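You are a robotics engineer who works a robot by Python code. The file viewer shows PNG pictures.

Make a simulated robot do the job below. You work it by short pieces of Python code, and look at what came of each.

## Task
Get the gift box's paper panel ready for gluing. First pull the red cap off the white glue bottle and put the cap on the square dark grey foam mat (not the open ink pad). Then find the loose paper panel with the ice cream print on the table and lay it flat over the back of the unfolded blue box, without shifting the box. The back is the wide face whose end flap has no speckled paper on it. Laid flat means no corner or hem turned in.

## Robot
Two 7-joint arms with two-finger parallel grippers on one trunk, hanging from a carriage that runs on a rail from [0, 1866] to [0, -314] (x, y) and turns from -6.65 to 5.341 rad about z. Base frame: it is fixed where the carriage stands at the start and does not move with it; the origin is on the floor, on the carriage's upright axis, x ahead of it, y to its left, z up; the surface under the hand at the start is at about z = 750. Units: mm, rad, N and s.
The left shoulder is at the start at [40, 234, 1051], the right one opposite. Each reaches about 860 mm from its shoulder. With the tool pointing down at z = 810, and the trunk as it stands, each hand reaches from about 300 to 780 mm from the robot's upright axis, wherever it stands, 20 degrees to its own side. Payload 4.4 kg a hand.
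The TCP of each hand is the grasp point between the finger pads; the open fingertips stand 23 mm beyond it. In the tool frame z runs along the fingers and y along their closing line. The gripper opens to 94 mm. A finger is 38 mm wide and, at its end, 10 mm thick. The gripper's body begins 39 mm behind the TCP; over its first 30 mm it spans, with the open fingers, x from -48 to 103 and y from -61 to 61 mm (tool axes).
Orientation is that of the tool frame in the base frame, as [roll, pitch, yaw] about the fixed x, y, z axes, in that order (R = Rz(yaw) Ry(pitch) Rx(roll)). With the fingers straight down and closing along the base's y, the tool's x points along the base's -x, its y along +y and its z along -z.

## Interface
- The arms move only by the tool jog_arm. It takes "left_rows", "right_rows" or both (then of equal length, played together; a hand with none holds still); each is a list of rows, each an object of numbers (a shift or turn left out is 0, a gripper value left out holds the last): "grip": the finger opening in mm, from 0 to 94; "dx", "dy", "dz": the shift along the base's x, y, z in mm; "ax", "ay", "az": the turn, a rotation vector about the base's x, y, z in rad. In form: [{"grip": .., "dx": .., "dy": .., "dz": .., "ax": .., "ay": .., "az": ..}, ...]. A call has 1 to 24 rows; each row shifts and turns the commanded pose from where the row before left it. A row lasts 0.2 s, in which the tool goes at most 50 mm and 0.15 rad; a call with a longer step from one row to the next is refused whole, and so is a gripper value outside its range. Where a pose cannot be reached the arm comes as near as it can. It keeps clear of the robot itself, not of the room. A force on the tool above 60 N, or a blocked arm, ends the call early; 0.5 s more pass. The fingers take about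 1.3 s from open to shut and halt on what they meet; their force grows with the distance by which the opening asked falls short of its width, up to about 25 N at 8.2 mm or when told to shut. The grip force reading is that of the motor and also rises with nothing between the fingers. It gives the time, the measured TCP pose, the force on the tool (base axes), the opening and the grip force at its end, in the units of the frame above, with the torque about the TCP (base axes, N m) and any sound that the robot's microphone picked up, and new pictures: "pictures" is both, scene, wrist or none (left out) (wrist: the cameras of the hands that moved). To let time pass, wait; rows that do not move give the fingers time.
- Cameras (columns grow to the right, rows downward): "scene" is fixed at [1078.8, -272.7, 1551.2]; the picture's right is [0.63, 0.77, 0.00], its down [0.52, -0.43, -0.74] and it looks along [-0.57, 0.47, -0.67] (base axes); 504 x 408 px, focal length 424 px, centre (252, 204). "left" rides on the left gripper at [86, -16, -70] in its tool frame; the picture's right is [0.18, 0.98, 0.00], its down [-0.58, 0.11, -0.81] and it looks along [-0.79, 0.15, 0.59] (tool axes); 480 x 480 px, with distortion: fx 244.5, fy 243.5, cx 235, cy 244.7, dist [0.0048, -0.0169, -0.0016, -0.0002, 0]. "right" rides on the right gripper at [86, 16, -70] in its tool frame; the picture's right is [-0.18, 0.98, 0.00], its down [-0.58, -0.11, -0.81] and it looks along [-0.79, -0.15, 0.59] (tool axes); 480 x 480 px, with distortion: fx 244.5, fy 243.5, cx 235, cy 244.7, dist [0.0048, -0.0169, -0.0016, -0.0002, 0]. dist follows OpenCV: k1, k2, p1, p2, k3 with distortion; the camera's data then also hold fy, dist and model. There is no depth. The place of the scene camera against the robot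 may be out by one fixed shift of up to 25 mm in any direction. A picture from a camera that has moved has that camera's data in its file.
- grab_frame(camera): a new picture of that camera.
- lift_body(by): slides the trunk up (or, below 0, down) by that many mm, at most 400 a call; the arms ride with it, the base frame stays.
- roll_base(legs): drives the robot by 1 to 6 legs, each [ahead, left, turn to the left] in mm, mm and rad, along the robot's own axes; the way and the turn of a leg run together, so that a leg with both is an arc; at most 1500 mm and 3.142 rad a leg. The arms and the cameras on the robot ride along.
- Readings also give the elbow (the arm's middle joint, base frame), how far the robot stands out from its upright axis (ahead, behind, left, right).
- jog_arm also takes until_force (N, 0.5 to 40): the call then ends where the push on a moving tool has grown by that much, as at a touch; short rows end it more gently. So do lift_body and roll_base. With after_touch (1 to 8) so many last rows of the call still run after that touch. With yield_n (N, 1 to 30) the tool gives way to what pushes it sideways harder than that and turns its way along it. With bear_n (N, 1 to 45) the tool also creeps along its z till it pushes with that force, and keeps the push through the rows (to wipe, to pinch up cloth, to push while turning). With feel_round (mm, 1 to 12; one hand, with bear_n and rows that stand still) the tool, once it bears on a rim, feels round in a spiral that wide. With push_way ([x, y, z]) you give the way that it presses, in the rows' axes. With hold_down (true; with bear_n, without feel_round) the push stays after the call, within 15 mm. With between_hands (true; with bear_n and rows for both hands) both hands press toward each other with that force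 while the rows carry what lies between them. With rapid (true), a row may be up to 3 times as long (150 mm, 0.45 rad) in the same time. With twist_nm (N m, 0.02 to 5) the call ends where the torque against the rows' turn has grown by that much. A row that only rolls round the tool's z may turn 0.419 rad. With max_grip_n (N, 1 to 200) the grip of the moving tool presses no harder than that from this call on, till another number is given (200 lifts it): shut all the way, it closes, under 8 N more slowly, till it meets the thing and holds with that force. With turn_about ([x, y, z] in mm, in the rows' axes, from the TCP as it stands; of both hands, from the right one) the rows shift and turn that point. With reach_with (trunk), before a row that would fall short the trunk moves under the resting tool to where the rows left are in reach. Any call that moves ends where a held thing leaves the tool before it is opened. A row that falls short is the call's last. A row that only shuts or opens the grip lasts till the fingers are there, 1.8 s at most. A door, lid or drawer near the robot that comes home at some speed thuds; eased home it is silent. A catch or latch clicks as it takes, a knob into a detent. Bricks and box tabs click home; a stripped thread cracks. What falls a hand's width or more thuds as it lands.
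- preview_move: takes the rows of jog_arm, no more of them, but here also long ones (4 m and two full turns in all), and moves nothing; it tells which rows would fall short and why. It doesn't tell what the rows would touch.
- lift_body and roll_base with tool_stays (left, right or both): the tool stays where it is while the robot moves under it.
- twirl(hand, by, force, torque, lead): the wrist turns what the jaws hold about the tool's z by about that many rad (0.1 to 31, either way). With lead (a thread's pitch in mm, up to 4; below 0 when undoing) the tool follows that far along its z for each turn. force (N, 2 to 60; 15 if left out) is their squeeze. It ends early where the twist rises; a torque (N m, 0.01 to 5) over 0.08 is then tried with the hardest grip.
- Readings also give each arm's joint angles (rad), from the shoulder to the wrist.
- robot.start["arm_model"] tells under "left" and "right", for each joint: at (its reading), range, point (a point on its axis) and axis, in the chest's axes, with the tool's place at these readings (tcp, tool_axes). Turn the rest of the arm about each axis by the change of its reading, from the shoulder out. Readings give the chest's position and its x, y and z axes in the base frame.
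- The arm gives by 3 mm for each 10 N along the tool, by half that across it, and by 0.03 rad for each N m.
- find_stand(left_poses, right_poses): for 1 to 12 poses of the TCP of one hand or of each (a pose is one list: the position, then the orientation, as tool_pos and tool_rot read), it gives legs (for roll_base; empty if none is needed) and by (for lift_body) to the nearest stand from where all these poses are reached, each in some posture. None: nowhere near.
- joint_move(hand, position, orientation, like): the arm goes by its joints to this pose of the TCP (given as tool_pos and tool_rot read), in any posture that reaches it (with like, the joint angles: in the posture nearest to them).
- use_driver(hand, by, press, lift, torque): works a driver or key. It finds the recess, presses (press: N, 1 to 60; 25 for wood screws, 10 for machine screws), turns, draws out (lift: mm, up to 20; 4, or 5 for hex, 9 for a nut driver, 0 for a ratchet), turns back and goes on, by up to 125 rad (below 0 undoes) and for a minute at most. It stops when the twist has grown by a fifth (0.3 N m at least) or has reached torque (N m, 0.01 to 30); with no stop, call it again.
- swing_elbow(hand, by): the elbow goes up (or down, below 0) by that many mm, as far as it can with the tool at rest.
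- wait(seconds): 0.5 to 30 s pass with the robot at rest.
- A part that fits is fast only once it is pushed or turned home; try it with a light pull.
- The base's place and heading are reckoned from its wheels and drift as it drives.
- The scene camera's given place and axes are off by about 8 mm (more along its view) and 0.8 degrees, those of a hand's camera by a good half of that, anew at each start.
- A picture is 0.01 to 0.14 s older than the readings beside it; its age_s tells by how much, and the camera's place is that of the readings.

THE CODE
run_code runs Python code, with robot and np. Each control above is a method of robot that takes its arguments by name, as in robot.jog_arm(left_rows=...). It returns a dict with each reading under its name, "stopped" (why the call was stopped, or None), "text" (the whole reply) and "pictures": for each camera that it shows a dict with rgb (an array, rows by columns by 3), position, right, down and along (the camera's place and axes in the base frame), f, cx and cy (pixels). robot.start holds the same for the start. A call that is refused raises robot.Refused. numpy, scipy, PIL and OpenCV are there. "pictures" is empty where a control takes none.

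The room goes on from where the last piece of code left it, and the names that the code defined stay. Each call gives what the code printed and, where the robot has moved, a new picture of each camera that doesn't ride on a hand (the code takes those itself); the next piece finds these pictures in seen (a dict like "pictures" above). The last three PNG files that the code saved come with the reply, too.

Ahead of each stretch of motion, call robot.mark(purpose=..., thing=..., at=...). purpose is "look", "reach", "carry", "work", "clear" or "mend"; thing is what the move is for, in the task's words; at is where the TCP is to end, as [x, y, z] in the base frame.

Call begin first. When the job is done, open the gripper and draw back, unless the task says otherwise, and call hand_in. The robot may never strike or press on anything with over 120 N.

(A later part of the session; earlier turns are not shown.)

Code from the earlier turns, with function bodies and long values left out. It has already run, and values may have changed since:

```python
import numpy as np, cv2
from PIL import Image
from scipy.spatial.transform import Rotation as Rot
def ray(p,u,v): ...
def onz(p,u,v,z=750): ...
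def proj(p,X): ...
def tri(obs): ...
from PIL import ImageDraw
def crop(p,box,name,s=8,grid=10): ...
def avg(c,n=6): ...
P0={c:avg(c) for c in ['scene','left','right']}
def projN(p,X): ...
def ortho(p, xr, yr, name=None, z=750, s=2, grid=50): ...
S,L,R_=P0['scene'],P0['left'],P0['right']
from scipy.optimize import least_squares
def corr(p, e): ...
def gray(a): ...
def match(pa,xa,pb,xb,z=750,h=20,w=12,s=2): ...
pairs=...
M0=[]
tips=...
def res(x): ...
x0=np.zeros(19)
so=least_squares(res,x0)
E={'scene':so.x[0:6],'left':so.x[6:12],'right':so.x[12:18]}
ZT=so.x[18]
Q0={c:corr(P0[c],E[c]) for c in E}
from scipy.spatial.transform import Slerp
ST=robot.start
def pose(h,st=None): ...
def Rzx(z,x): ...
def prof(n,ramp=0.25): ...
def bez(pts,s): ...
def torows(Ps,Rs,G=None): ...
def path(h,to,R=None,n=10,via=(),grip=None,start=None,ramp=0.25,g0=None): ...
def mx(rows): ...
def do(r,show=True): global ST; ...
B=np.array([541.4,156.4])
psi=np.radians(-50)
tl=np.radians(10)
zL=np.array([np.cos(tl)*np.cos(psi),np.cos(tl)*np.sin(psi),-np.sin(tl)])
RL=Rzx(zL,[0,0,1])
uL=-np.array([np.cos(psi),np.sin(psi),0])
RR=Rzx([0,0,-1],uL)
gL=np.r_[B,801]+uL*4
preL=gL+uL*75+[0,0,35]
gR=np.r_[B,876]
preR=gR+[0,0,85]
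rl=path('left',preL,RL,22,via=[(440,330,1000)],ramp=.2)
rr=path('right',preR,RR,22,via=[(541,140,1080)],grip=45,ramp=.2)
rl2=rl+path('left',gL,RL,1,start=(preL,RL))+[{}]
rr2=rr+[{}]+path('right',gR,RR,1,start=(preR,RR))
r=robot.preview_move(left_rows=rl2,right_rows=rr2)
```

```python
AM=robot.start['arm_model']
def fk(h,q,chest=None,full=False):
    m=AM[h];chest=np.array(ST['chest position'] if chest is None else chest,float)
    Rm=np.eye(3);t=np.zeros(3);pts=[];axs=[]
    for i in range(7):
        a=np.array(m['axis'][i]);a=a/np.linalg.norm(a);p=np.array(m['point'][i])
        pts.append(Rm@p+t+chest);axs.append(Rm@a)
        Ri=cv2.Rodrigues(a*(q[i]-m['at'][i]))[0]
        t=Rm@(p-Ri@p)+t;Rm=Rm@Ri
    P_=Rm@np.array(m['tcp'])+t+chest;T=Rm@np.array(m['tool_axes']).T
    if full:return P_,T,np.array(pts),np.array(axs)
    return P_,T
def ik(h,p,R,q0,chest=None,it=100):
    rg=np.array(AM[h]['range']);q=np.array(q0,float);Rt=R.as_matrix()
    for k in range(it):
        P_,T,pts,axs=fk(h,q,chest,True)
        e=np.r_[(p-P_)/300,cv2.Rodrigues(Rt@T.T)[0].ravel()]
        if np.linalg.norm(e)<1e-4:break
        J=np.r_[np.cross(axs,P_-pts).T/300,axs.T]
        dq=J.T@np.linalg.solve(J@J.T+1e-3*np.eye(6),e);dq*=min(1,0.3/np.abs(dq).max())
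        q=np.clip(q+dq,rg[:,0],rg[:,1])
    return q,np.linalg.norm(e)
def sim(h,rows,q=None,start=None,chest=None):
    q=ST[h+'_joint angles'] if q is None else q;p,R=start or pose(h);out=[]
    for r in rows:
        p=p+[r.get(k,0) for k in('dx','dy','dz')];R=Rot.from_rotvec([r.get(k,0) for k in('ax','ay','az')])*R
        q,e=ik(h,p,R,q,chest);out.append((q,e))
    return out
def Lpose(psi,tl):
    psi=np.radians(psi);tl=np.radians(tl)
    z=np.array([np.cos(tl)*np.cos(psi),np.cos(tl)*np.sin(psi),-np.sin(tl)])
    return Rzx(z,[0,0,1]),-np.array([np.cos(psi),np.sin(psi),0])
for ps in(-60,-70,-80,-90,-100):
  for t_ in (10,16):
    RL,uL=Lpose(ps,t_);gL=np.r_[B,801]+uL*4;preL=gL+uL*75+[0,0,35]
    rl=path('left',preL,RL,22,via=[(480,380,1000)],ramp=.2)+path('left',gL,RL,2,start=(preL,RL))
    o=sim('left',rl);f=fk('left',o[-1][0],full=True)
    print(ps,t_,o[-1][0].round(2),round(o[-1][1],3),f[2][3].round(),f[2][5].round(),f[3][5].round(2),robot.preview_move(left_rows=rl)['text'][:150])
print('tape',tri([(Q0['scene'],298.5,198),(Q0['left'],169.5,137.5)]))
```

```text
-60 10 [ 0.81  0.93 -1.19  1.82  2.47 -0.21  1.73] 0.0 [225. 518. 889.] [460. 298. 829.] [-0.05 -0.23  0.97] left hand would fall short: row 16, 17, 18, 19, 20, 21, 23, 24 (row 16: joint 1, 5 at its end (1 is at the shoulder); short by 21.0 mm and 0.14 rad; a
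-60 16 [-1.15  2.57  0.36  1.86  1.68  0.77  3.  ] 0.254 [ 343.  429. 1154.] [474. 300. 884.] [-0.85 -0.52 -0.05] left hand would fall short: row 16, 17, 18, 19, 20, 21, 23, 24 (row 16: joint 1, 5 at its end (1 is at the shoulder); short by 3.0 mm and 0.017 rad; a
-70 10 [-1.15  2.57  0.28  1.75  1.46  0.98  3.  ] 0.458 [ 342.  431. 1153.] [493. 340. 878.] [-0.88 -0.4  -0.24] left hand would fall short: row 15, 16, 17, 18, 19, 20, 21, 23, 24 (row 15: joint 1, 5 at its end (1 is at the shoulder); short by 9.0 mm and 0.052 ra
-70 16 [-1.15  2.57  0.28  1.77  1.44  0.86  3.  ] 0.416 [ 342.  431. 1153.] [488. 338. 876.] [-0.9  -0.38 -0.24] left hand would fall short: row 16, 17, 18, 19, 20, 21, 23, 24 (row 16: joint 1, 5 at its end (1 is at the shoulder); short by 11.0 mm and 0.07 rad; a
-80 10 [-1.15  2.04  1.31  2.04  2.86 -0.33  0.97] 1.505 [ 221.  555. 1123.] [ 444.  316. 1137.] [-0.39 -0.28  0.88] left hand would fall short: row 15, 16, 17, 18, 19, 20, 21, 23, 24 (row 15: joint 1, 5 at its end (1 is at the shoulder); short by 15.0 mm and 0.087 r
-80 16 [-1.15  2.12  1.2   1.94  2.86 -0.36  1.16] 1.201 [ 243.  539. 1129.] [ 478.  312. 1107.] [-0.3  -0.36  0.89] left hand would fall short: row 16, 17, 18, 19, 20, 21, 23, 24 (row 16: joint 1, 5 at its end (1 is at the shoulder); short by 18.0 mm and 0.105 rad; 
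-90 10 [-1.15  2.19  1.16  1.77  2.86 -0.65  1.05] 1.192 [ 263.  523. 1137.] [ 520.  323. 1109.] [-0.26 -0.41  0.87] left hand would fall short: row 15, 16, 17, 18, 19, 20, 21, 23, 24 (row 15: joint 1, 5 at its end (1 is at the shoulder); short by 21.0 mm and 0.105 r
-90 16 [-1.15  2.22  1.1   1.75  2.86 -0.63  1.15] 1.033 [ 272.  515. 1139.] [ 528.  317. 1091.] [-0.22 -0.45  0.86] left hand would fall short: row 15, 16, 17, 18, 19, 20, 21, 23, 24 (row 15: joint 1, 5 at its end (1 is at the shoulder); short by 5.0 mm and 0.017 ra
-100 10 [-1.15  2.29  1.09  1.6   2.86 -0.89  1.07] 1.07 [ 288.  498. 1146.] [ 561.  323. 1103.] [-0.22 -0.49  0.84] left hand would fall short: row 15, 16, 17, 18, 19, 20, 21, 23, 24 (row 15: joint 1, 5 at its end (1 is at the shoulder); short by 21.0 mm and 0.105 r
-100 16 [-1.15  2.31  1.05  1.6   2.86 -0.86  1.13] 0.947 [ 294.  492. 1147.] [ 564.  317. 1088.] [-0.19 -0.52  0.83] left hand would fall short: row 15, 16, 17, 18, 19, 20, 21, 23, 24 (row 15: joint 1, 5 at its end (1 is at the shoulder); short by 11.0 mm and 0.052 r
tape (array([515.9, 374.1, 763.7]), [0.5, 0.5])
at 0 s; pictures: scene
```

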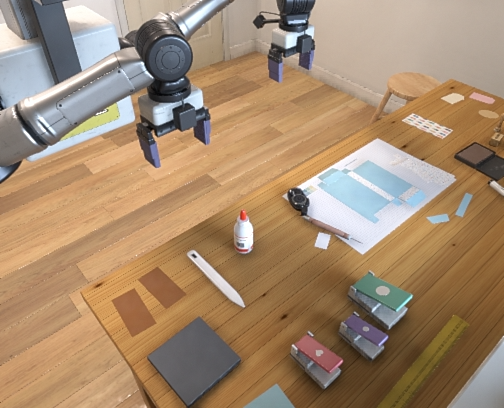

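```python
rng=np.random.default_rng(0);rg=np.array(AM['left']['range']);qc=np.array(ST['left_joint angles'])
for ps in(-30,-45,-60,-80):
    RL,uL=Lpose(ps,11);gL=np.r_[B,801]+uL*4
    sols=[]
    for k in range(80):
        q,e=ik('left',gL,RL,rng.uniform(rg[:,0],rg[:,1]) if k%2 else np.clip(qc+rng.normal(0,.8,7),rg[:,0],rg[:,1]))
        if e<1e-3:
            f=fk('left',q,full=True)
            if f[2][3][1]>300 and f[2][3][2]>860:sols.append((np.linalg.norm(q-qc),q,f[2][3]))
    sols.sort(key=lambda s:s[0]);print(ps)
    for s in sols[::max(1,len(sols)//10)]:print('  ',round(s[0],2),s[1].round(2),s[2].round())
```

```text
-30
   3.14 [ 0.71  0.89 -1.16  2.04  2.86  0.54  1.32] [216. 506. 862.]
   3.14 [ 0.71  0.89 -1.16  2.04  2.86  0.54  1.32] [216. 506. 862.]
   3.14 [ 0.71  0.89 -1.16  2.04  2.86  0.54  1.32] [216. 506. 862.]
   3.31 [ 0.85  0.92 -1.34  2.04  2.76  0.58  1.5 ] [232. 513. 889.]
   3.31 [ 0.85  0.92 -1.35  2.04  2.75  0.58  1.51] [233. 513. 890.]
   3.94 [ 0.74  0.9  -1.21  2.04 -0.31 -0.55 -1.77] [220. 508. 869.]
   4.02 [ 0.94  0.92 -1.46  2.04 -0.44 -0.6  -1.54] [242. 515. 905.]
   4.47 [ 1.55  0.8  -2.25  2.04 -0.66 -0.86 -0.93] [ 315.  487. 1026.]
   4.64 [ 1.65  0.74 -2.39  2.04  2.46  0.92  2.32] [ 330.  471. 1051.]
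   4.91 [ 1.76  0.63 -2.57  2.04  2.46  1.02  2.46] [ 350.  442. 1083.]
-45
   3.39 [ 1.07  0.97 -1.58  1.95  2.4   0.27  1.94] [247. 525. 935.]
   3.39 [ 1.07  0.97 -1.58  1.95  2.4   0.27  1.94] [247. 525. 935.]
   4.06 [ 0.79  0.94 -1.22  1.95 -0.1  -0.19 -1.97] [219. 519. 885.]
   4.06 [ 0.81  0.94 -1.25  1.95 -0.17 -0.19 -1.88] [222. 520. 890.]
   4.07 [ 0.72  0.92 -1.13  1.95  0.13 -0.19 -2.22] [213. 516. 873.]
   4.11 [ 0.91  0.96 -1.39  1.95 -0.46 -0.21 -1.55] [232. 523. 908.]
   4.15 [ 0.97  0.96 -1.46  1.95 -0.58 -0.23 -1.41] [237. 524. 918.]
   4.2 [ 1.03  0.97 -1.54  1.95 -0.69 -0.25 -1.27] [244. 525. 929.]
   4.23 [ 1.06  0.97 -1.58  1.95 -0.73 -0.27 -1.21] [246. 525. 934.]
   4.4 [ 1.25  0.95 -1.82  1.95 -0.93 -0.36 -0.94] [265. 522. 967.]
   4.71 [ 1.72  0.75 -2.48  1.95  2.07  0.71  2.64] [ 326.  475. 1068.]
   4.78 [ 1.66  0.8  -2.39  1.95 -1.07 -0.65 -0.56] [ 317.  487. 1053.]
   4.85 [ 1.76  0.7  -2.56  1.95  2.07  0.78  2.69] [ 335.  462. 1082.]
   4.9 [ 1.76  0.7  -2.56  1.95 -1.07 -0.78 -0.45] [ 336.  462. 1082.]
   5.49 [ 0.67  0.9  -1.06  1.95 -2.81  0.2   0.69] [206. 512. 861.]
-60
   2.79 [ 0.75  0.91 -1.1   1.83  2.2  -0.25  1.97] [219. 514. 876.]
   2.81 [ 0.82  0.94 -1.21  1.83  2.4  -0.21  1.81] [226. 518. 892.]
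   2.82 [ 0.86  0.94 -1.25  1.83  2.49 -0.19  1.72] [229. 520. 898.]
   2.83 [ 0.86  0.94 -1.26  1.83  2.52 -0.19  1.7 ] [230. 520. 899.]
   2.84 [ 0.89  0.95 -1.3   1.83  2.63 -0.18  1.6 ] [233. 521. 905.]
   2.85 [ 0.9   0.95 -1.31  1.83  2.66 -0.18  1.57] [233. 521. 906.]
   2.9 [ 0.95  0.96 -1.38  1.83  2.86 -0.16  1.39] [238. 523. 915.]
   4.29 [ 0.79  0.93 -1.16  1.83 -0.83  0.22 -1.26] [223. 517. 886.]
   4.34 [ 0.71  0.9  -1.05  1.83 -1.02  0.27 -1.11] [216. 512. 869.]
   4.34 [ 1.05  0.96 -1.51  1.83  0.15  0.16 -2.14] [246. 524. 932.]
   4.6 [ 1.19  0.96 -1.71  1.83  0.7   0.2  -2.63] [260. 523. 958.]
   4.62 [ 1.2   0.96 -1.72  1.83  0.72  0.2  -2.65] [261. 523. 959.]
   5.13 [ 1.56  0.87 -2.21  1.83 -1.82 -0.43  0.04] [ 299.  504. 1028.]
   5.13 [ 1.57  0.86 -2.23  1.83 -1.81 -0.44  0.03] [ 300.  503. 1030.]
   5.3 [ 1.21  0.96 -1.73  1.83 -2.39 -0.21  0.46] [262. 523. 962.]
   5.46 [ 1.14  0.96 -1.63  1.83 -2.63 -0.18  0.67] [255. 524. 948.]
   5.61 [ 1.08  0.96 -1.56  1.83 -2.84 -0.16  0.86] [250. 524. 939.]
   5.63 [ 1.08  0.96 -1.55  1.83 -2.86 -0.16  0.88] [249. 524. 938.]
-80
   2.46 [ 0.76  0.83 -1.    1.62  2.4  -0.75  1.7 ] [239. 492. 864.]
   2.65 [ 0.94  0.88 -1.27  1.62  2.66 -0.67  1.52] [255. 504. 903.]
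   2.66 [ 0.94  0.88 -1.28  1.62  2.67 -0.67  1.51] [255. 504. 904.]
   2.67 [ 0.96  0.88 -1.3   1.62  2.69 -0.66  1.5 ] [256. 505. 907.]
   2.74 [ 1.01  0.89 -1.38  1.62  2.77 -0.64  1.44] [261. 507. 918.]
   4.53 [ 0.9   0.87 -1.22  1.62 -0.54  0.68 -1.58] [251. 502. 896.]
   4.54 [ 0.98  0.89 -1.34  1.62 -0.42  0.65 -1.67] [259. 506. 912.]
   4.65 [ 1.19  0.9  -1.64  1.62 -0.1   0.61 -1.91] [277. 508. 953.]
   4.81 [ 1.36  0.88 -1.9   1.62  0.19  0.62 -2.13] [293. 503. 986.]
   4.9 [ 1.43  0.86 -2.01  1.62  0.31  0.63 -2.22] [ 300.  499. 1001.]
   4.92 [ 1.45  0.85 -2.03  1.62  0.34  0.64 -2.25] [ 302.  498. 1004.]
   5.15 [ 1.6   0.79 -2.27  1.62  0.6   0.7  -2.44] [ 320.  483. 1037.]
   5.24 [ 1.64  0.76 -2.35  1.62  0.69  0.73 -2.5 ] [ 327.  475. 1049.]
   5.34 [ 1.69  0.72 -2.44  1.62  0.79  0.77 -2.57] [ 334.  465. 1062.]
   5.63 [ 1.75  0.66 -2.56  1.62 -2.22 -0.84  0.49] [ 345.  449. 1079.]
   5.67 [ 1.63  0.76 -2.34  1.62 -2.46 -0.72  0.65] [ 325.  477. 1047.]
   5.75 [ 1.48  0.84 -2.08  1.62 -2.76 -0.65  0.86] [ 305.  496. 1010.]
   5.79 [ 1.42  0.86 -1.98  1.62 -2.86 -0.63  0.94] [299. 500. 997.]
   5.79 [ 1.42  0.86 -1.98  1.62 -2.86 -0.63  0.94] [299. 500. 997.]
at 0 s; pictures: none, as the robot has not moved
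```

```python
RL,uL=Lpose(-70,11);gL=np.r_[B,801]+uL*4;preL=gL+uL*75+[0,0,30]
qg,e=ik('left',gL,RL,[0.84,0.9,-1.17,1.72,2.45,-0.45,1.65]);qp,e2=ik('left',preL,RL,qg)
print(qg,qp,fk('left',qg,full=True)[2].round(),fk('left',qp,full=True)[2][3])
for s in np.linspace(0,1,11):
    f=fk('left',qc+(qp-qc)*s,full=True);print(f[0].round(),f[1][:,2].round(2),f[1][:,0].round(2),f[2][5].round())
print(RL.as_euler('xyz'),preL)
RR=Rzx([0,0,-1],uL)
rr=path('right',preR,RR,12,via=[(541,140,1080)],grip=45,ramp=.2)+path('right',gR,RR,2,start=(preR,RR))+[{'dz':50}]+path('right',(690,-105,790),Rzx([0,0,-1],[-1,0.3,0]),5,start=(gR+[0,0,50],RR),via=[(680,-100,920)])
print(mx(rr[:12]),robot.preview_move(right_rows=rr)['text'])
for q,e in sim('right',rr)[::3]:print(q.round(2),round(e,3))
```

```text
[ 0.8231  0.9021 -1.1561  1.7281  2.4941 -0.4612  1.6772] [ 0.7581  1.0808 -1.0499  1.8052  2.5905 -0.5656  1.633 ] [[  38.  161. 1050.]
 [  38.  234. 1050.]
 [  89.  323. 1003.]
 [ 234.  511.  886.]
 [ 326.  461.  859.]
 [ 486.  310.  832.]
 [ 504.  259.  821.]] [187.1608 552.0651 915.7329]
[ 373.  454. 1070.] [ 0.  0. -1.] [-1. -0. -0.] [ 373.  454. 1232.]
[ 378.  458. 1039.] [ 0.04 -0.19 -0.98] [-0.98 -0.18 -0.  ] [ 372.  488. 1198.]
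[ 387.  455. 1008.] [ 0.08 -0.36 -0.93] [-0.94 -0.34  0.05] [ 373.  513. 1158.]
[398. 446. 979.] [ 0.13 -0.51 -0.85] [-0.87 -0.47  0.15] [ 377.  529. 1116.]
[412. 430. 951.] [ 0.18 -0.64 -0.74] [-0.78 -0.56  0.3 ] [ 384.  534. 1072.]
[429. 409. 926.] [ 0.22 -0.74 -0.63] [-0.67 -0.59  0.46] [ 394.  529. 1028.]
[447. 382. 903.] [ 0.25 -0.82 -0.51] [-0.55 -0.56  0.62] [406. 515. 987.]
[466. 351. 883.] [ 0.28 -0.87 -0.41] [-0.41 -0.49  0.77] [420. 491. 949.]
[484. 314. 864.] [ 0.31 -0.9  -0.31] [-0.26 -0.4   0.88] [434. 460. 915.]
[501. 274. 847.] [ 0.32 -0.92 -0.24] [-0.1  -0.29  0.95] [448. 422. 886.]
[514. 231. 831.] [ 0.34 -0.92 -0.19] [ 0.07 -0.18  0.98] [460. 380. 862.]
[-3.1416 -1.3788 -1.2217] [514.3804 230.6357 831.    ]
(np.float64(21.8), np.float64(0.126)) every row is in reach
[ 1.83  0.12 -1.3   1.32 -1.39  1.92 -1.84] 0.0
[ 1.82 -0.01 -1.35  1.18 -1.42  1.86 -1.54] 0.0
[ 1.77 -0.13 -1.41  1.06 -1.46  1.78 -1.19] 0.0
[ 1.69 -0.18 -1.48  1.02 -1.5   1.7  -0.81] 0.0
[ 1.61 -0.17 -1.53  1.05 -1.56  1.62 -0.7 ] 0.0
[ 1.61 -0.1  -1.53  1.08 -1.55  1.63 -0.84] 0.0
[ 1.48  0.19 -1.58  0.86 -1.62  1.49 -2.08] 0.0
at 0 s; pictures: scene
```

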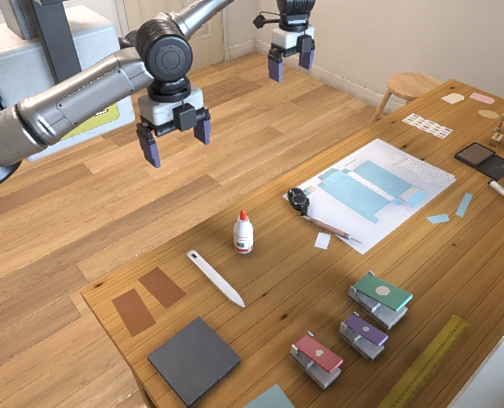

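```python
robot.mark(purpose='reach',thing='white glue bottle',at=gL.round(1).tolist())
do(robot.joint_move(hand='left',position=preL.tolist(),orientation=RL.as_euler('xyz').tolist(),like=qp.tolist()))
P1={c:avg(c,4) for c in ['scene','left','right']}
def show(p,name,s=2):
    im=Image.fromarray(p['rgb']);im.resize((im.width*s,im.height*s),Image.LANCZOS).save(name)
show(P1['left'],'a.png')
```

```text
time_s: 2.8
left_tool_pos: [515.1, 232.0, 831.7]
left_tool_rot: [-3.14, -1.379, -1.224]
left_ft_force: [-0.6, -0.3, 0.0]
left_wrist_torque: [0.06, 0.0, -0.02]
left_gripper_width: 93.9
left_grip_force: 0.1
left_joint angles: [0.724, 1.075, -1.005, 1.808, 2.553, -0.574, 1.662]
left_elbow: [186.8, 550.4, 911.1]
right_tool_pos: [516.6, 29.8, 1109.4]
right_tool_rot: [-3.141, -0.001, -3.141]
right_ft_force: [0.7, 0.3, 0.8]
right_wrist_torque: [0.01, 0.03, 0.02]
right_gripper_width: 94.1
right_grip_force: 0.2
right_joint angles: [1.824, 0.131, -1.293, 1.346, -1.382, 1.922, -1.859]
right_elbow: [402.1, -256.6, 1155.2]
trunk travel left (down, up): [-348.0, 422.0]
robot x, y, heading: [0.0, 2.5, 0.001]
stands out: [578.0, 94.0, 631.0, 328.0]
chest position: [-1.5, 0.1, 1050.1]
chest axes: [[1.0, 0.0, 0.0002], [0.0, 1.0, 0.0001], [-0.0002, -0.0001, 1.0]]
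at 3 s; pictures: scene, a.png
```

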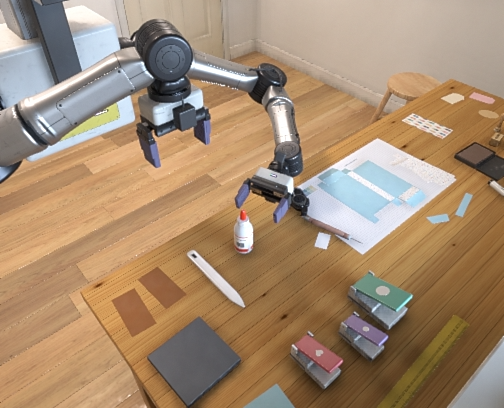

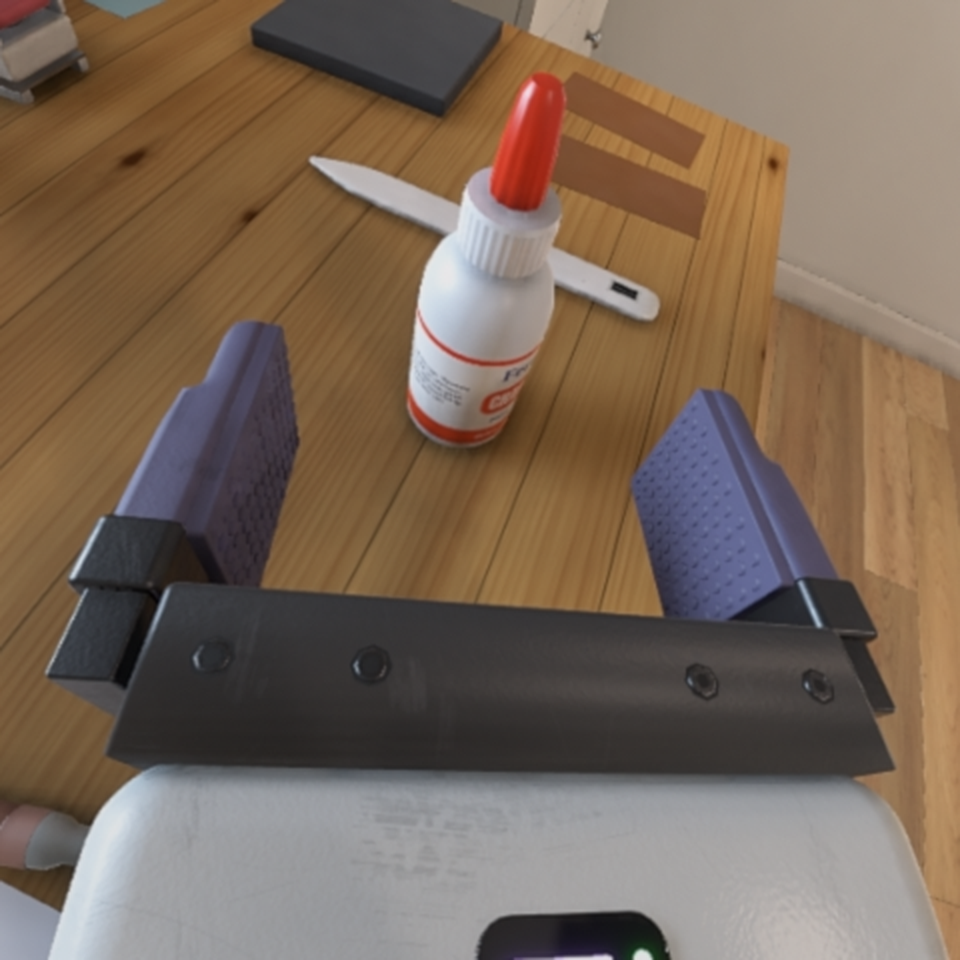

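```python
def circ(c,r,z):
    t=np.linspace(0,2*np.pi,60);return np.stack([c[0]+r*np.cos(t),c[1]+r*np.sin(t),np.full(60,z)],1)
def overlay(p,curves,name,box=(0,0,480,480),s=2,grid=20):
    crop(p,box,name,s,grid);im=Image.open(name);d=ImageDraw.Draw(im)
    for c in curves:
        uv=(projN(p,c)-box[:2]+.5)*s;d.line([tuple(x) for x in uv],fill=(0,255,0))
    im.save(name)
def fingers(h,st=None,w=None):
    st=st or ST;p,R=pose(h,st);w=st[h+'_gripper_width'] if w is None else w
    return [p+R.apply([[19,sg*w/2,-23],[19,sg*w/2,23],[-19,sg*w/2,23],[-19,sg*w/2,-23]]) for sg in(-1,1)]
Q1={c:corr(P1[c],E[c]) for c in E}
bot=lambda B:[circ(B,22,ZT+2),circ(B,22,810),circ(B,13.5,847),circ(B,7.5,848.5),circ(B,4.5,873)]
overlay(Q1['left'],bot(B)+fingers('left'),'a.png',(60,0,420,360),3)
overlay(Q1['right'],bot(B)+fingers('right')+fingers('left'),'b.png',(30,0,430,360),3)
overlay(Q1['scene'],bot(B)+fingers('right')+fingers('left'),'c.png',(130,110,320,270),6)
```

```text
at 3 s; pictures: a.png, b.png, c.png
```

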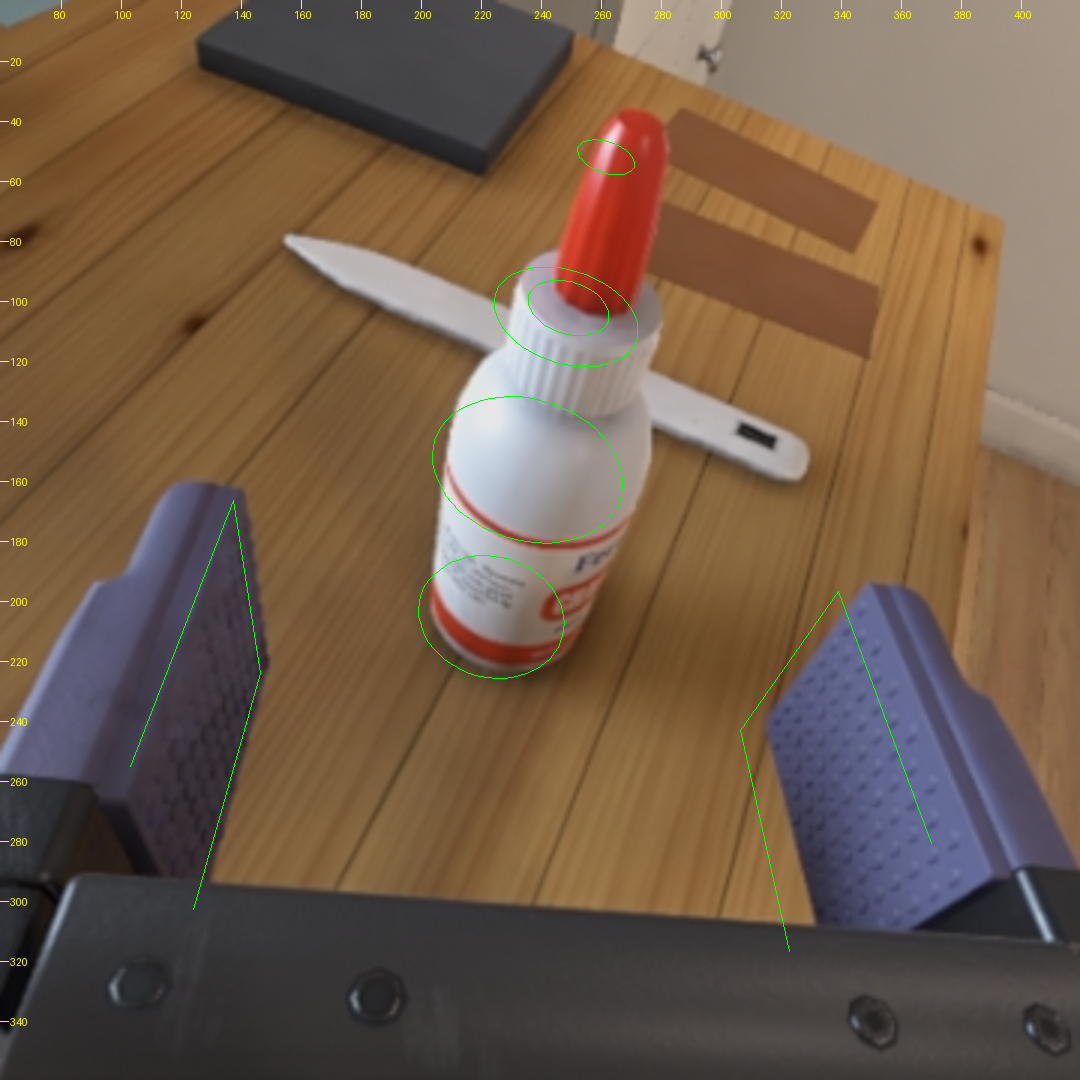

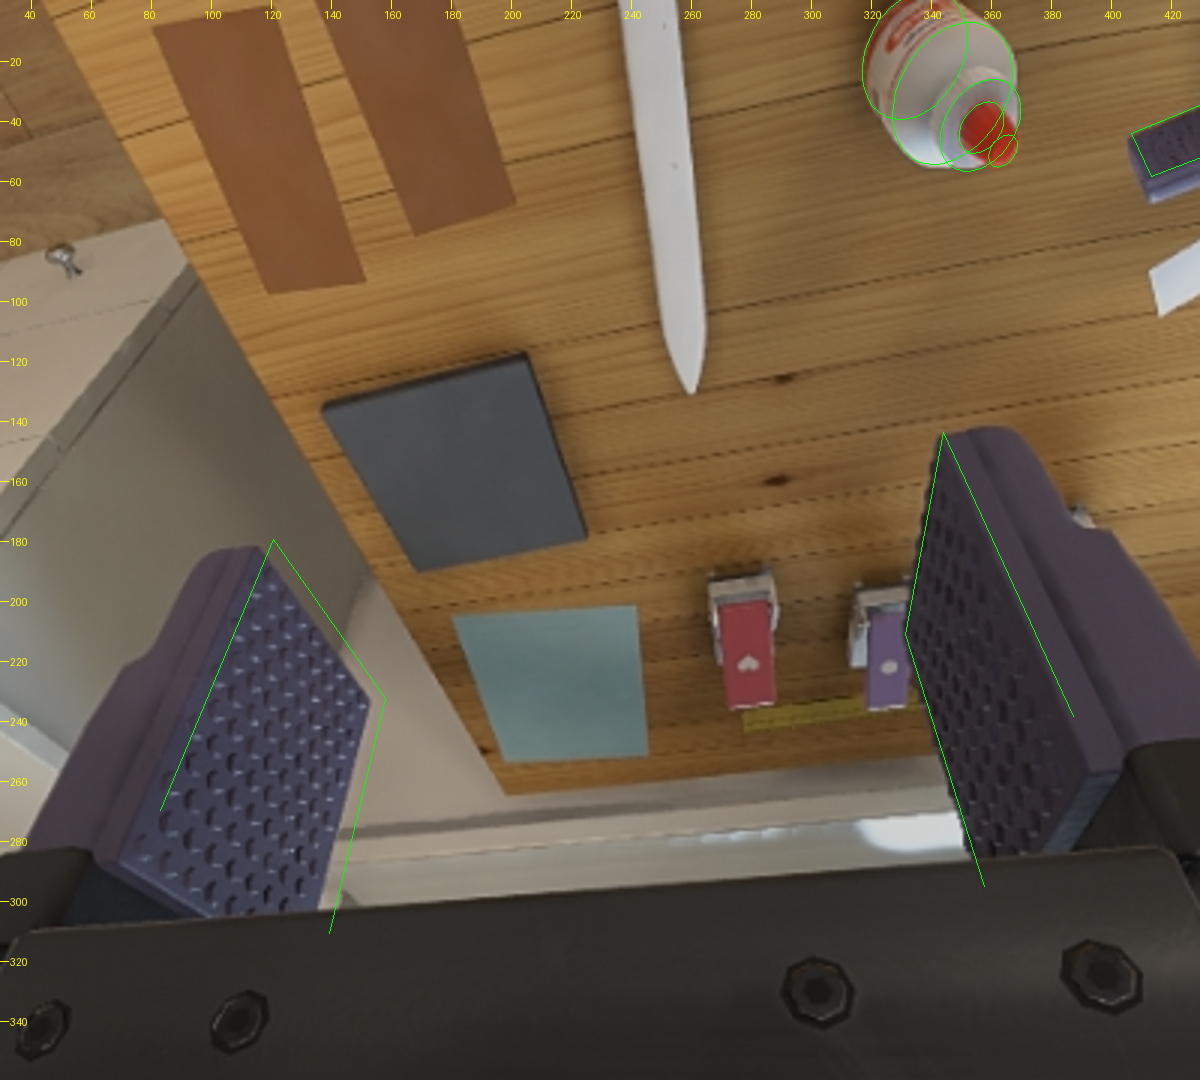

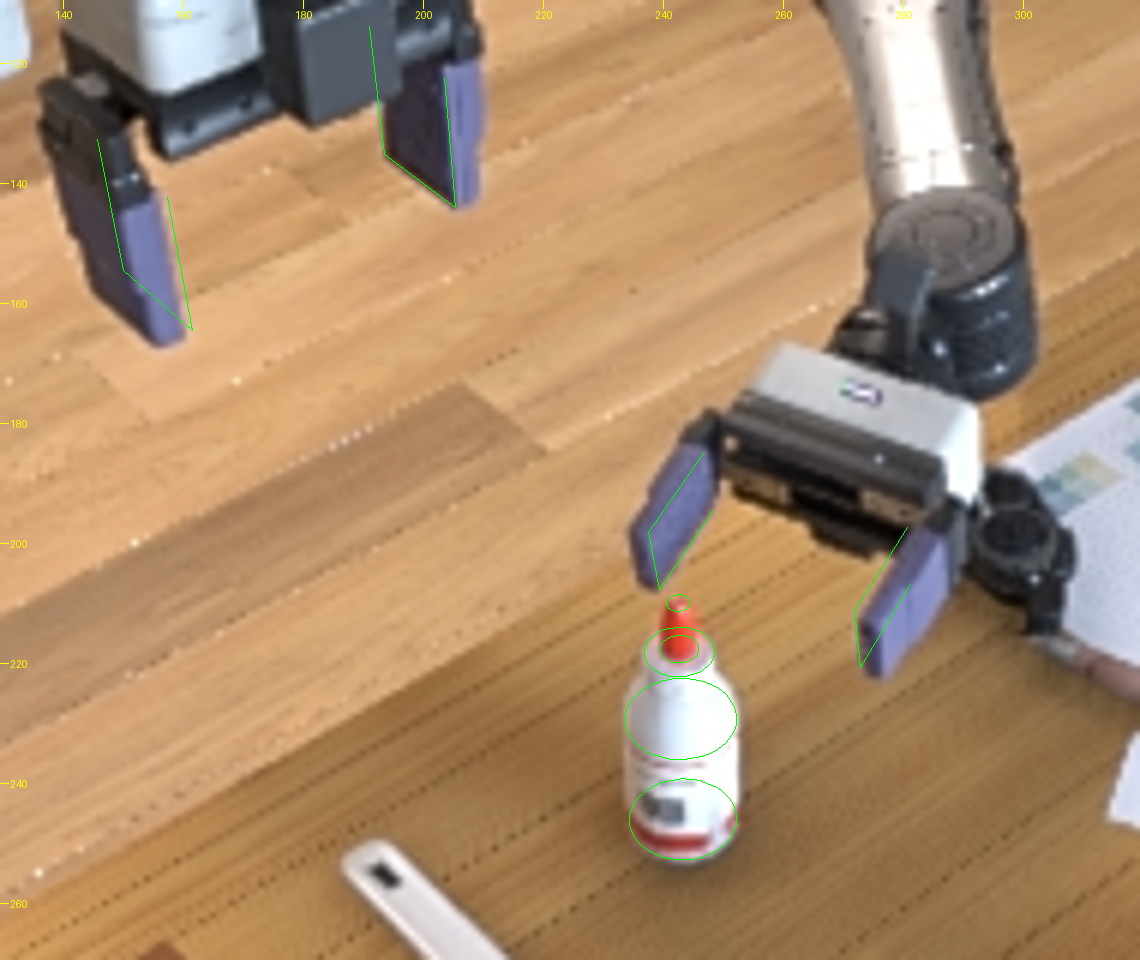

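```python
FC={'left':[(140.5,162.5),(149,221),(349,194.5),(315,240)],'right':[(115.5,182),(153,233),(343,144),(331,211)]}
SC={'left':[(105.5,328),(185,332),(350.5,340),(408.5,342.5)],'right':[(43.5,342.5),(109.3,340),(302,330.3),(396.7,325)]}
MM=[(a,P0[a],ua,b,P0[b],ub,.5) for a,ua,b,ub in M0]
for u in [(290.5,126),(288.5,160),(80,9),(118,97),(151,93)]:
    X=onz(Q0['right'],*u,ZT)[:2]
    ua,ub,m,X2=match(Q0['right'],X,Q1['left'],X,z=ZT,h=15,w=18);print(X,X2,m)
    if m>.85:MM.append(('right',P0['right'],ua,'left',P1['left'],ub,.7))
for u in [(97.5,285),(157,266)]:
    X=onz(Q0['scene'],*u,ZT)[:2]
    ua,ub,m,X2=match(Q0['scene'],X,Q1['left'],X,z=ZT,h=15,w=18);print(X,X2,m)
    if m>.85:MM.append(('scene',P0['scene'],ua,'left',P1['left'],ub,.7))
BO=[('scene',P0['scene'],0,(242.5,218)),('right',P0['right'],0,(356.5,41.3)),('left',P1['left'],0,(255.5,99.5)),
    ('scene',P0['scene'],1,(242.5,210)),('right',P0['right'],1,(364,50)),('left',P1['left'],1,(272,43))]
def res(x):
    E={'scene':x[0:6],'left':x[6:12],'right':x[12:18]};z=x[18];r=[]
    for a,pa,ua,b,pb,ub,sg in MM:
        X=onz(corr(pb,E[b]),*ub,z);r+=list((projN(corr(pa,E[a]),X)[0]-ua)/sg)
    for X,u in tips: r+=list((projN(corr(P0['scene'],E['scene']),X)[0]-u)/1.0)
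    fx,fy,fz,sx,sz,s1,s2=x[19:26]
    for h in('left','right'):
        p,R=pose(h,robot.start);q=corr(P0[h],E[h])
        r+=list(((projN(q,p+R.apply([[fx,-fy,fz],[-fx,-fy,fz],[fx,fy,fz],[-fx,fy,fz]]))-FC[h])/.8).ravel())
        r+=list(((projN(q,p+R.apply([[sx,-s2,sz],[sx,-s1,sz],[sx,s1,sz],[sx,s2,sz]]))-SC[h])/.5).ravel())
    r+=[(fx-19)/.5,(fy-47)/1.5,(fz-23)/.5]
    for c,p,k,u in BO:r+=list((projN(corr(p,E[c]),[x[26],x[27],x[28+k]])[0]-u)/.8)
    r+=list(x[0:3]/12)+list(x[3:6]/0.012)+list(x[6:9]/[3,3,6])+list(x[9:12]/.006)+list(x[12:15]/[3,3,6])+list(x[15:18]/.006)
    return np.array(r)
x0=np.r_[so.x,19,47,23,20,-48,20,38,B,847,873]
so2=least_squares(res,x0,x_scale='jac');print(so2.x,so2.cost);print(np.sqrt(np.diag(np.linalg.inv(so2.jac.T@so2.jac))));print(so2.fun.round(1))
x=so2.x;E={'scene':x[0:6],'left':x[6:12],'right':x[12:18]};ZT=x[18];B=x[26:28];zc=x[28]
Q1={c:corr(P1[c],E[c]) for c in E};Q0={c:corr(P0[c],E[c]) for c in E}
bot=lambda B:[circ(B,22.5,ZT+2),circ(B,22.5,815),circ(B,13.5,zc),circ(B,7.5,zc+2),circ(B,4.5,x[29])]
overlay(Q1['left'],bot(B)+fingers('left'),'a.png',(60,0,420,360),3)
```

```text
[678.1567  99.0878] (np.float64(678.6567344225328), np.float64(94.5877997299728)) 0.9804975986480713
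[747.9621  94.9019] (np.float64(749.4621489454182), np.float64(90.40185322064013)) 0.9879938364028931
[ 469.6861 -163.8742] (np.float64(482.1860911546824), np.float64(-177.37421658725114)) 0.30954816937446594
[ 578.2782 -174.1793] (np.float64(577.2782203113745), np.float64(-186.6793161006259)) 0.9742239713668823
[ 582.7495 -118.9788] (np.float64(591.2494625142449), np.float64(-100.9788392668479)) 0.5141262412071228
[ 414.0904 -168.0583] (np.float64(409.0903880906782), np.float64(-180.058326913842)) 0.9361245632171631
[454.9758 -37.0806] (np.float64(449.97581212390355), np.float64(-45.08060092456026)) 0.965196967124939
[ -5.117   14.1619   9.1621  -0.0126   0.0207   0.021   -4.8234  -5.5972   1.7807   0.003    0.0016   0.0038   4.4079   0.4052  10.1559  -0.0056
  -0.005   -0.0022 749.7207  18.4815  47.7455  22.8594  26.7442 -47.9627  21.426   39.0635 541.6782 156.3061 847.8844 874.3772] 22.19960980096917
[2.3561 2.3451 2.5035 0.0024 0.0023 0.0015 0.2121 0.4401 0.8284 0.0011 0.001  0.0011 0.239  0.4451 0.7717 0.0016 0.0017 0.0012 0.6379 0.1947 0.3325
 0.4225 0.5254 0.6119 0.2457 0.4327 0.3223 0.5889 0.6778 0.6174]
[ 0.  -0.3  0.2  1.7  0.2 -0.3  0.1 -0.2  0.4 -0.4  0.1 -0.8 -0.6  0.8  0.1 -0.8  0.3 -0.2 -0.1  0.1 -0.2 -0.4 -0.9 -0.3 -0.6  1.8  0.4  0.   0.4
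 -0.   0.  -0.3 -0.1 -0.5  0.9 -0.3 -0.   0.   0.7  0.2 -0.7  0.3  0.1 -0.1  0.2 -0.4 -0.1  0.5  0.2  0.3 -0.  -0.2 -0.   0.  -0.4 -0.3 -0.4  0.7
  0.1  0.3 -0.4  0.2 -0.1  0.3 -0.2 -0.   0.2 -0.5 -0.2  0.4  0.2 -0.7 -0.1 -0.2 -0.1  0.4  0.   0.4 -0.2 -0.8  0.5 -0.2  0.1  0.6  0.  -0.   0.3
  0.3 -0.3 -0.1 -0.3 -0.1  0.2 -0.  -1.   0.5 -0.3  0.3  0.  -0.3  0.4  0.8  0.2  0.  -0.4  0.1 -0.1 -0.5 -0.1 -0.4  1.2  0.8 -1.1  1.7  1.7 -1.6
 -1.9  0.3  0.5  0.3  0.6  1.5  0.1  1.7 -0.9 -0.8 -0.4]
at 3 s; pictures: a.png
```

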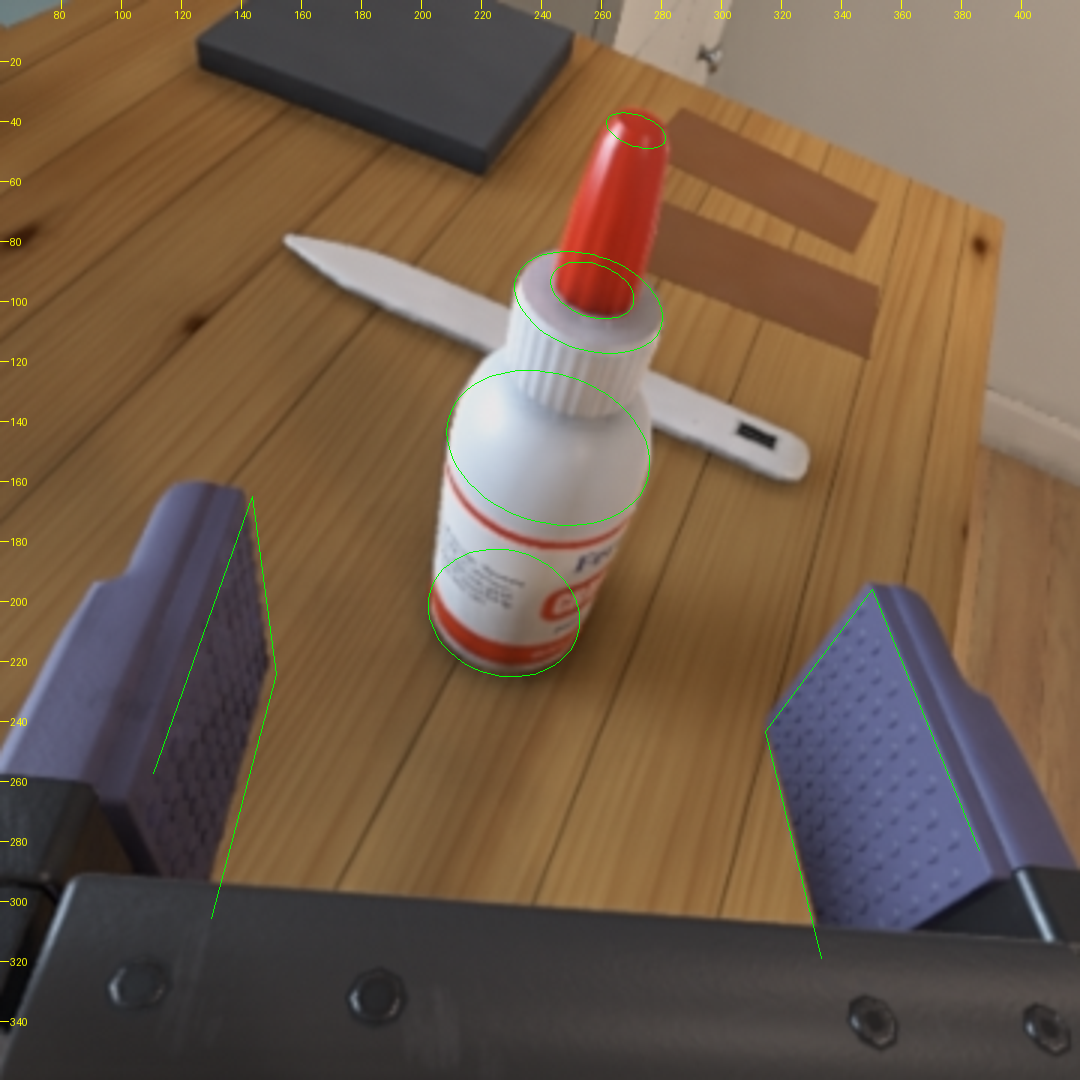

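```python
def cam(c,n=4): return corr(avg(c,n),E[c])
gL=np.r_[B,801]+uL*4;gR=np.r_[B,876];preR=gR+[0,0,55]
rl=path('left',gL,RL,12,via=[gL+uL*40],grip=66);rr=path('right',preR,RR,12,via=[(541,156,1080)],grip=36,ramp=.2)
for i,r in enumerate(rl):r['grip']=94. if i<6 else 66.
print(mx(rl),mx(rr),robot.preview_move(left_rows=rl+[{'dx':0}],right_rows=rr+[{'dz':-55}])['text'])
robot.mark(purpose='reach',thing='white glue bottle and its red cap',at=gL.round(1).tolist())
do(robot.jog_arm(left_rows=rl,right_rows=rr))
print(gL,pose('left')[1].inv().apply(np.r_[B,801]-pose('left')[0]))
Q2={c:cam(c) for c in E}
overlay(Q2['left'],bot(B)+fingers('left'),'a.png')
overlay(Q2['right'],bot(B)+fingers('right'),'b.png')
```

```text
(np.float64(9.3), np.float64(0.0)) (np.float64(25.0), np.float64(0.126)) every row is in reach
time_s: 5.6
left_tool_pos: [539.9, 159.1, 799.3]
left_tool_rot: [-3.135, -1.381, -1.227]
left_ft_force: [-0.7, 0.1, 0.3]
left_wrist_torque: [0.0, 0.01, 0.03]
left_gripper_width: 66.0
left_grip_force: 0.0
left_joint angles: [0.75, 0.883, -1.059, 1.735, 2.379, -0.49, 1.759]
left_elbow: [228.1, 508.2, 874.4]
right_tool_pos: [541.2, 154.8, 931.1]
right_tool_rot: [-3.14, 0.002, 1.92]
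right_ft_force: [-0.5, -0.7, 0.1]
right_wrist_torque: [-0.01, 0.01, -0.02]
right_gripper_width: 36.4
right_grip_force: 0.1
right_joint angles: [1.705, -0.173, -1.656, 1.054, -1.403, 1.546, -0.7]
right_elbow: [399.9, -138.4, 1099.6]
left joints allow a turn about the tool's z of: [5.061, -1.571]
right joints allow a turn about the tool's z of: [4.014, -2.269]
trunk travel left (down, up): [-348.0, 422.0]
robot x, y, heading: [0.0, 2.5, 0.001]
stands out: [596.0, 94.0, 588.0, 301.0]
chest position: [0.1, 0.2, 1050.7]
chest axes: [[1.0, 0.0, 0.0], [0.0, 1.0, 0.0], [0.0, 0.0, 1.0]]
[540.3102 160.0649 801.    ] [ 2.2788 -0.7136  2.8558]
at 6 s; pictures: scene, a.png, b.png
```

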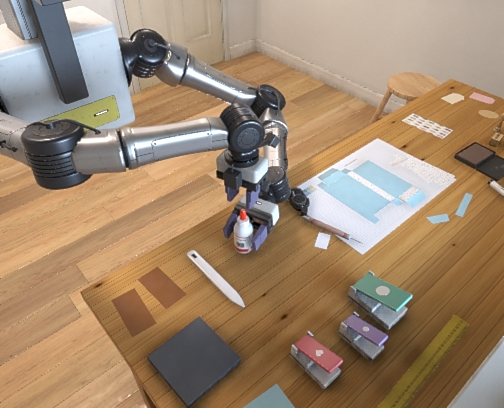

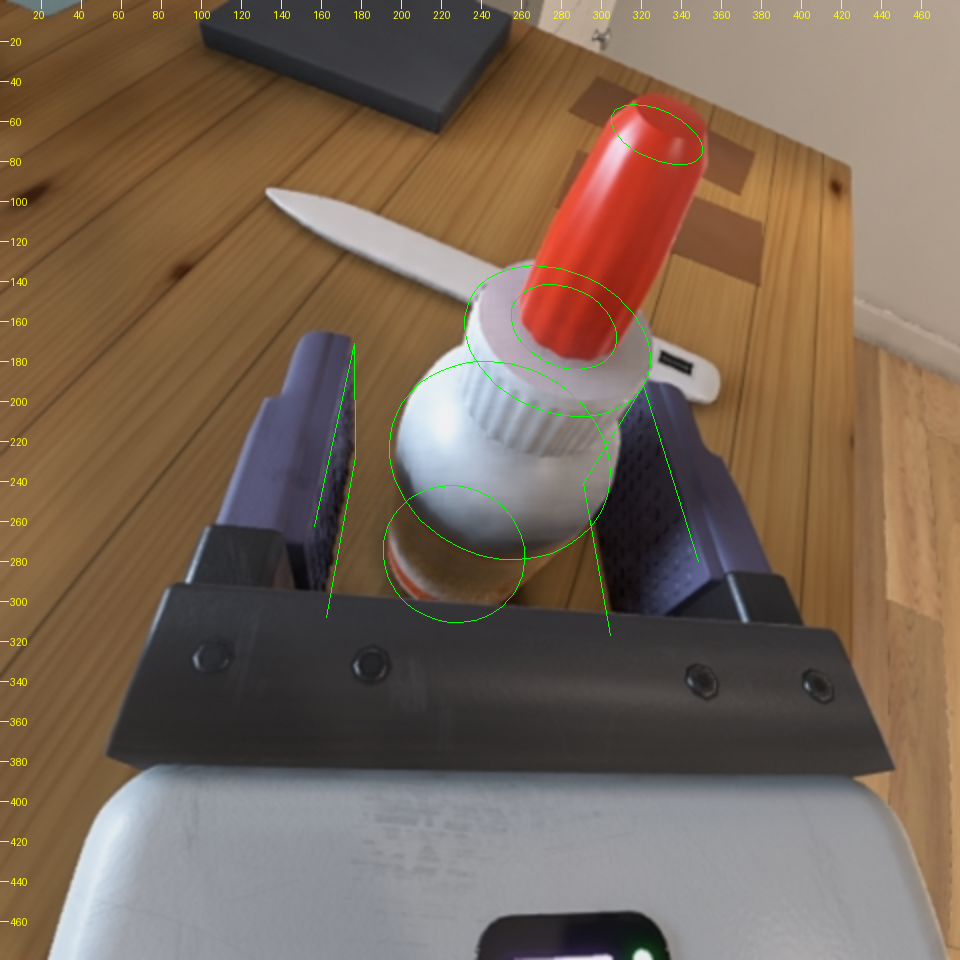

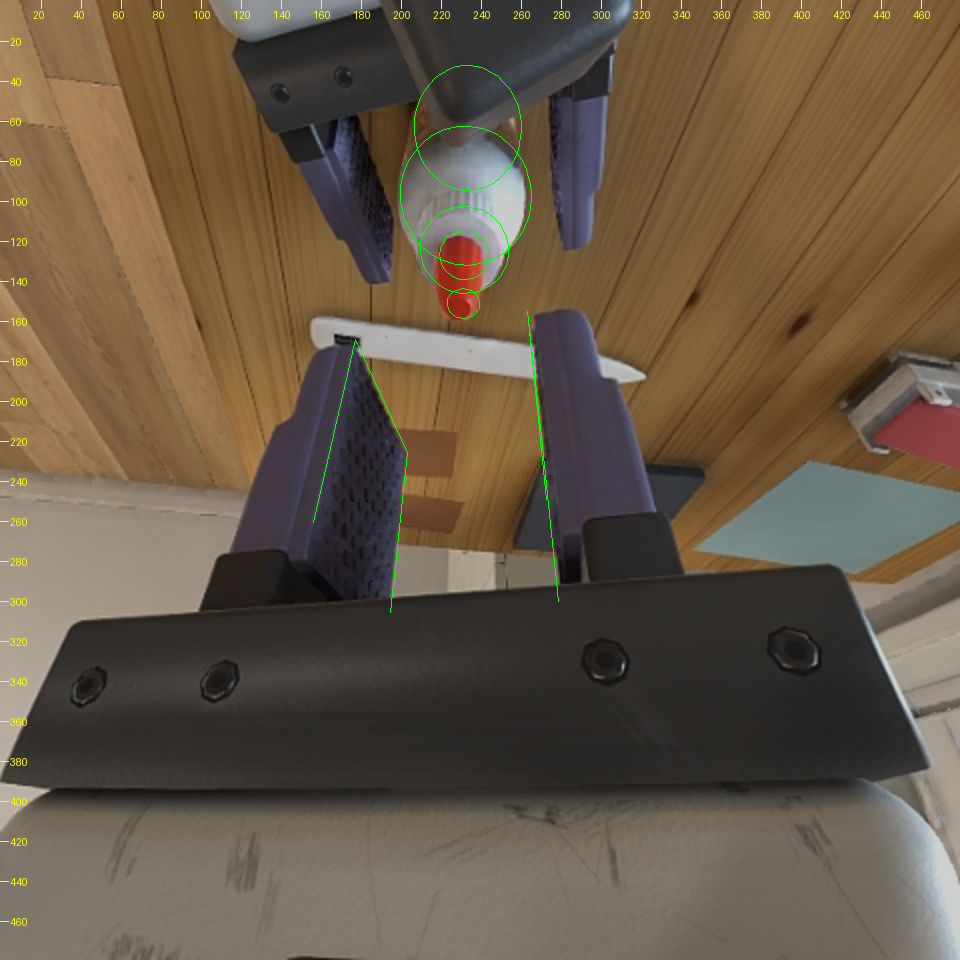

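```python
def brief(r=None,hs=('left','right')):
    r=r or ST
    print('t',r['time_s'],'stopped',r['stopped'],{k:v for k,v in r.items() if k not in robot.start and 'allow' not in k})
    for h in hs:print(' ',h,r[h+'_tool_pos'],r[h+'_tool_rot'],'F',r[h+'_ft_force'],'T',r[h+'_wrist_torque'],'w',r[h+'_gripper_width'],'g',r[h+'_grip_force'])
def jog(**k):
    r=do(robot.jog_arm(**k),False);brief(r);return r
robot.mark(purpose='reach',thing='white glue bottle',at=gL.round(1).tolist())
jog(left_rows=[{'grip':0}],max_grip_n=15)
gR=np.array([541.2,156.2,876.5])
robot.mark(purpose='reach',thing='red cap',at=gR.tolist())
jog(right_rows=path('right',gR,RR,5,grip=28))
Q3={c:cam(c) for c in E}
overlay(Q3['left'],bot(B)+fingers('left')+fingers('right'),'a.png')
overlay(Q3['right'],bot(B)+fingers('right'),'b.png')
print('mat corner top',tri([(Q1['left'],220.5,50.5),(Q0['right'],205,120.5),(Q2['left'],219,57)]),'bottom',onz(Q1['left'],220.5,58,ZT))
```

```text
t 7.2 stopped None {'left_mean force': [0.02, 0.1, 0.18], 'right_mean force': [0.21, 0.08, 0.14]}
  left [539.9, 159.1, 799.4] [-3.141, -1.38, -1.223] F [-0.2, 0.4, 0.3] T [0.01, 0.02, -0.01] w 43.5 g 14.2
  right [541.3, 154.8, 931.3] [-3.14, 0.002, 1.92] F [0.2, 0.4, 0.6] T [0.0, -0.02, -0.03] w 36.4 g 0.1
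t 8.6 stopped None {}
  left [539.9, 159.1, 799.4] [-3.141, -1.38, -1.223] F [-0.2, 1.0, -0.7] T [-0.02, 0.01, 0.01] w 43.5 g 14.2
  right [541.6, 156.6, 876.0] [3.137, -0.004, 1.918] F [-0.5, 0.2, 0.0] T [-0.03, -0.01, 0.0] w 28.4 g 0.0
mat corner top (array([635.9, -43.9, 759.3]), [0.3, 0.3, 0.5]) bottom [635.6727 -45.9412 749.7207]
at 9 s; pictures: scene, a.png, b.png
```

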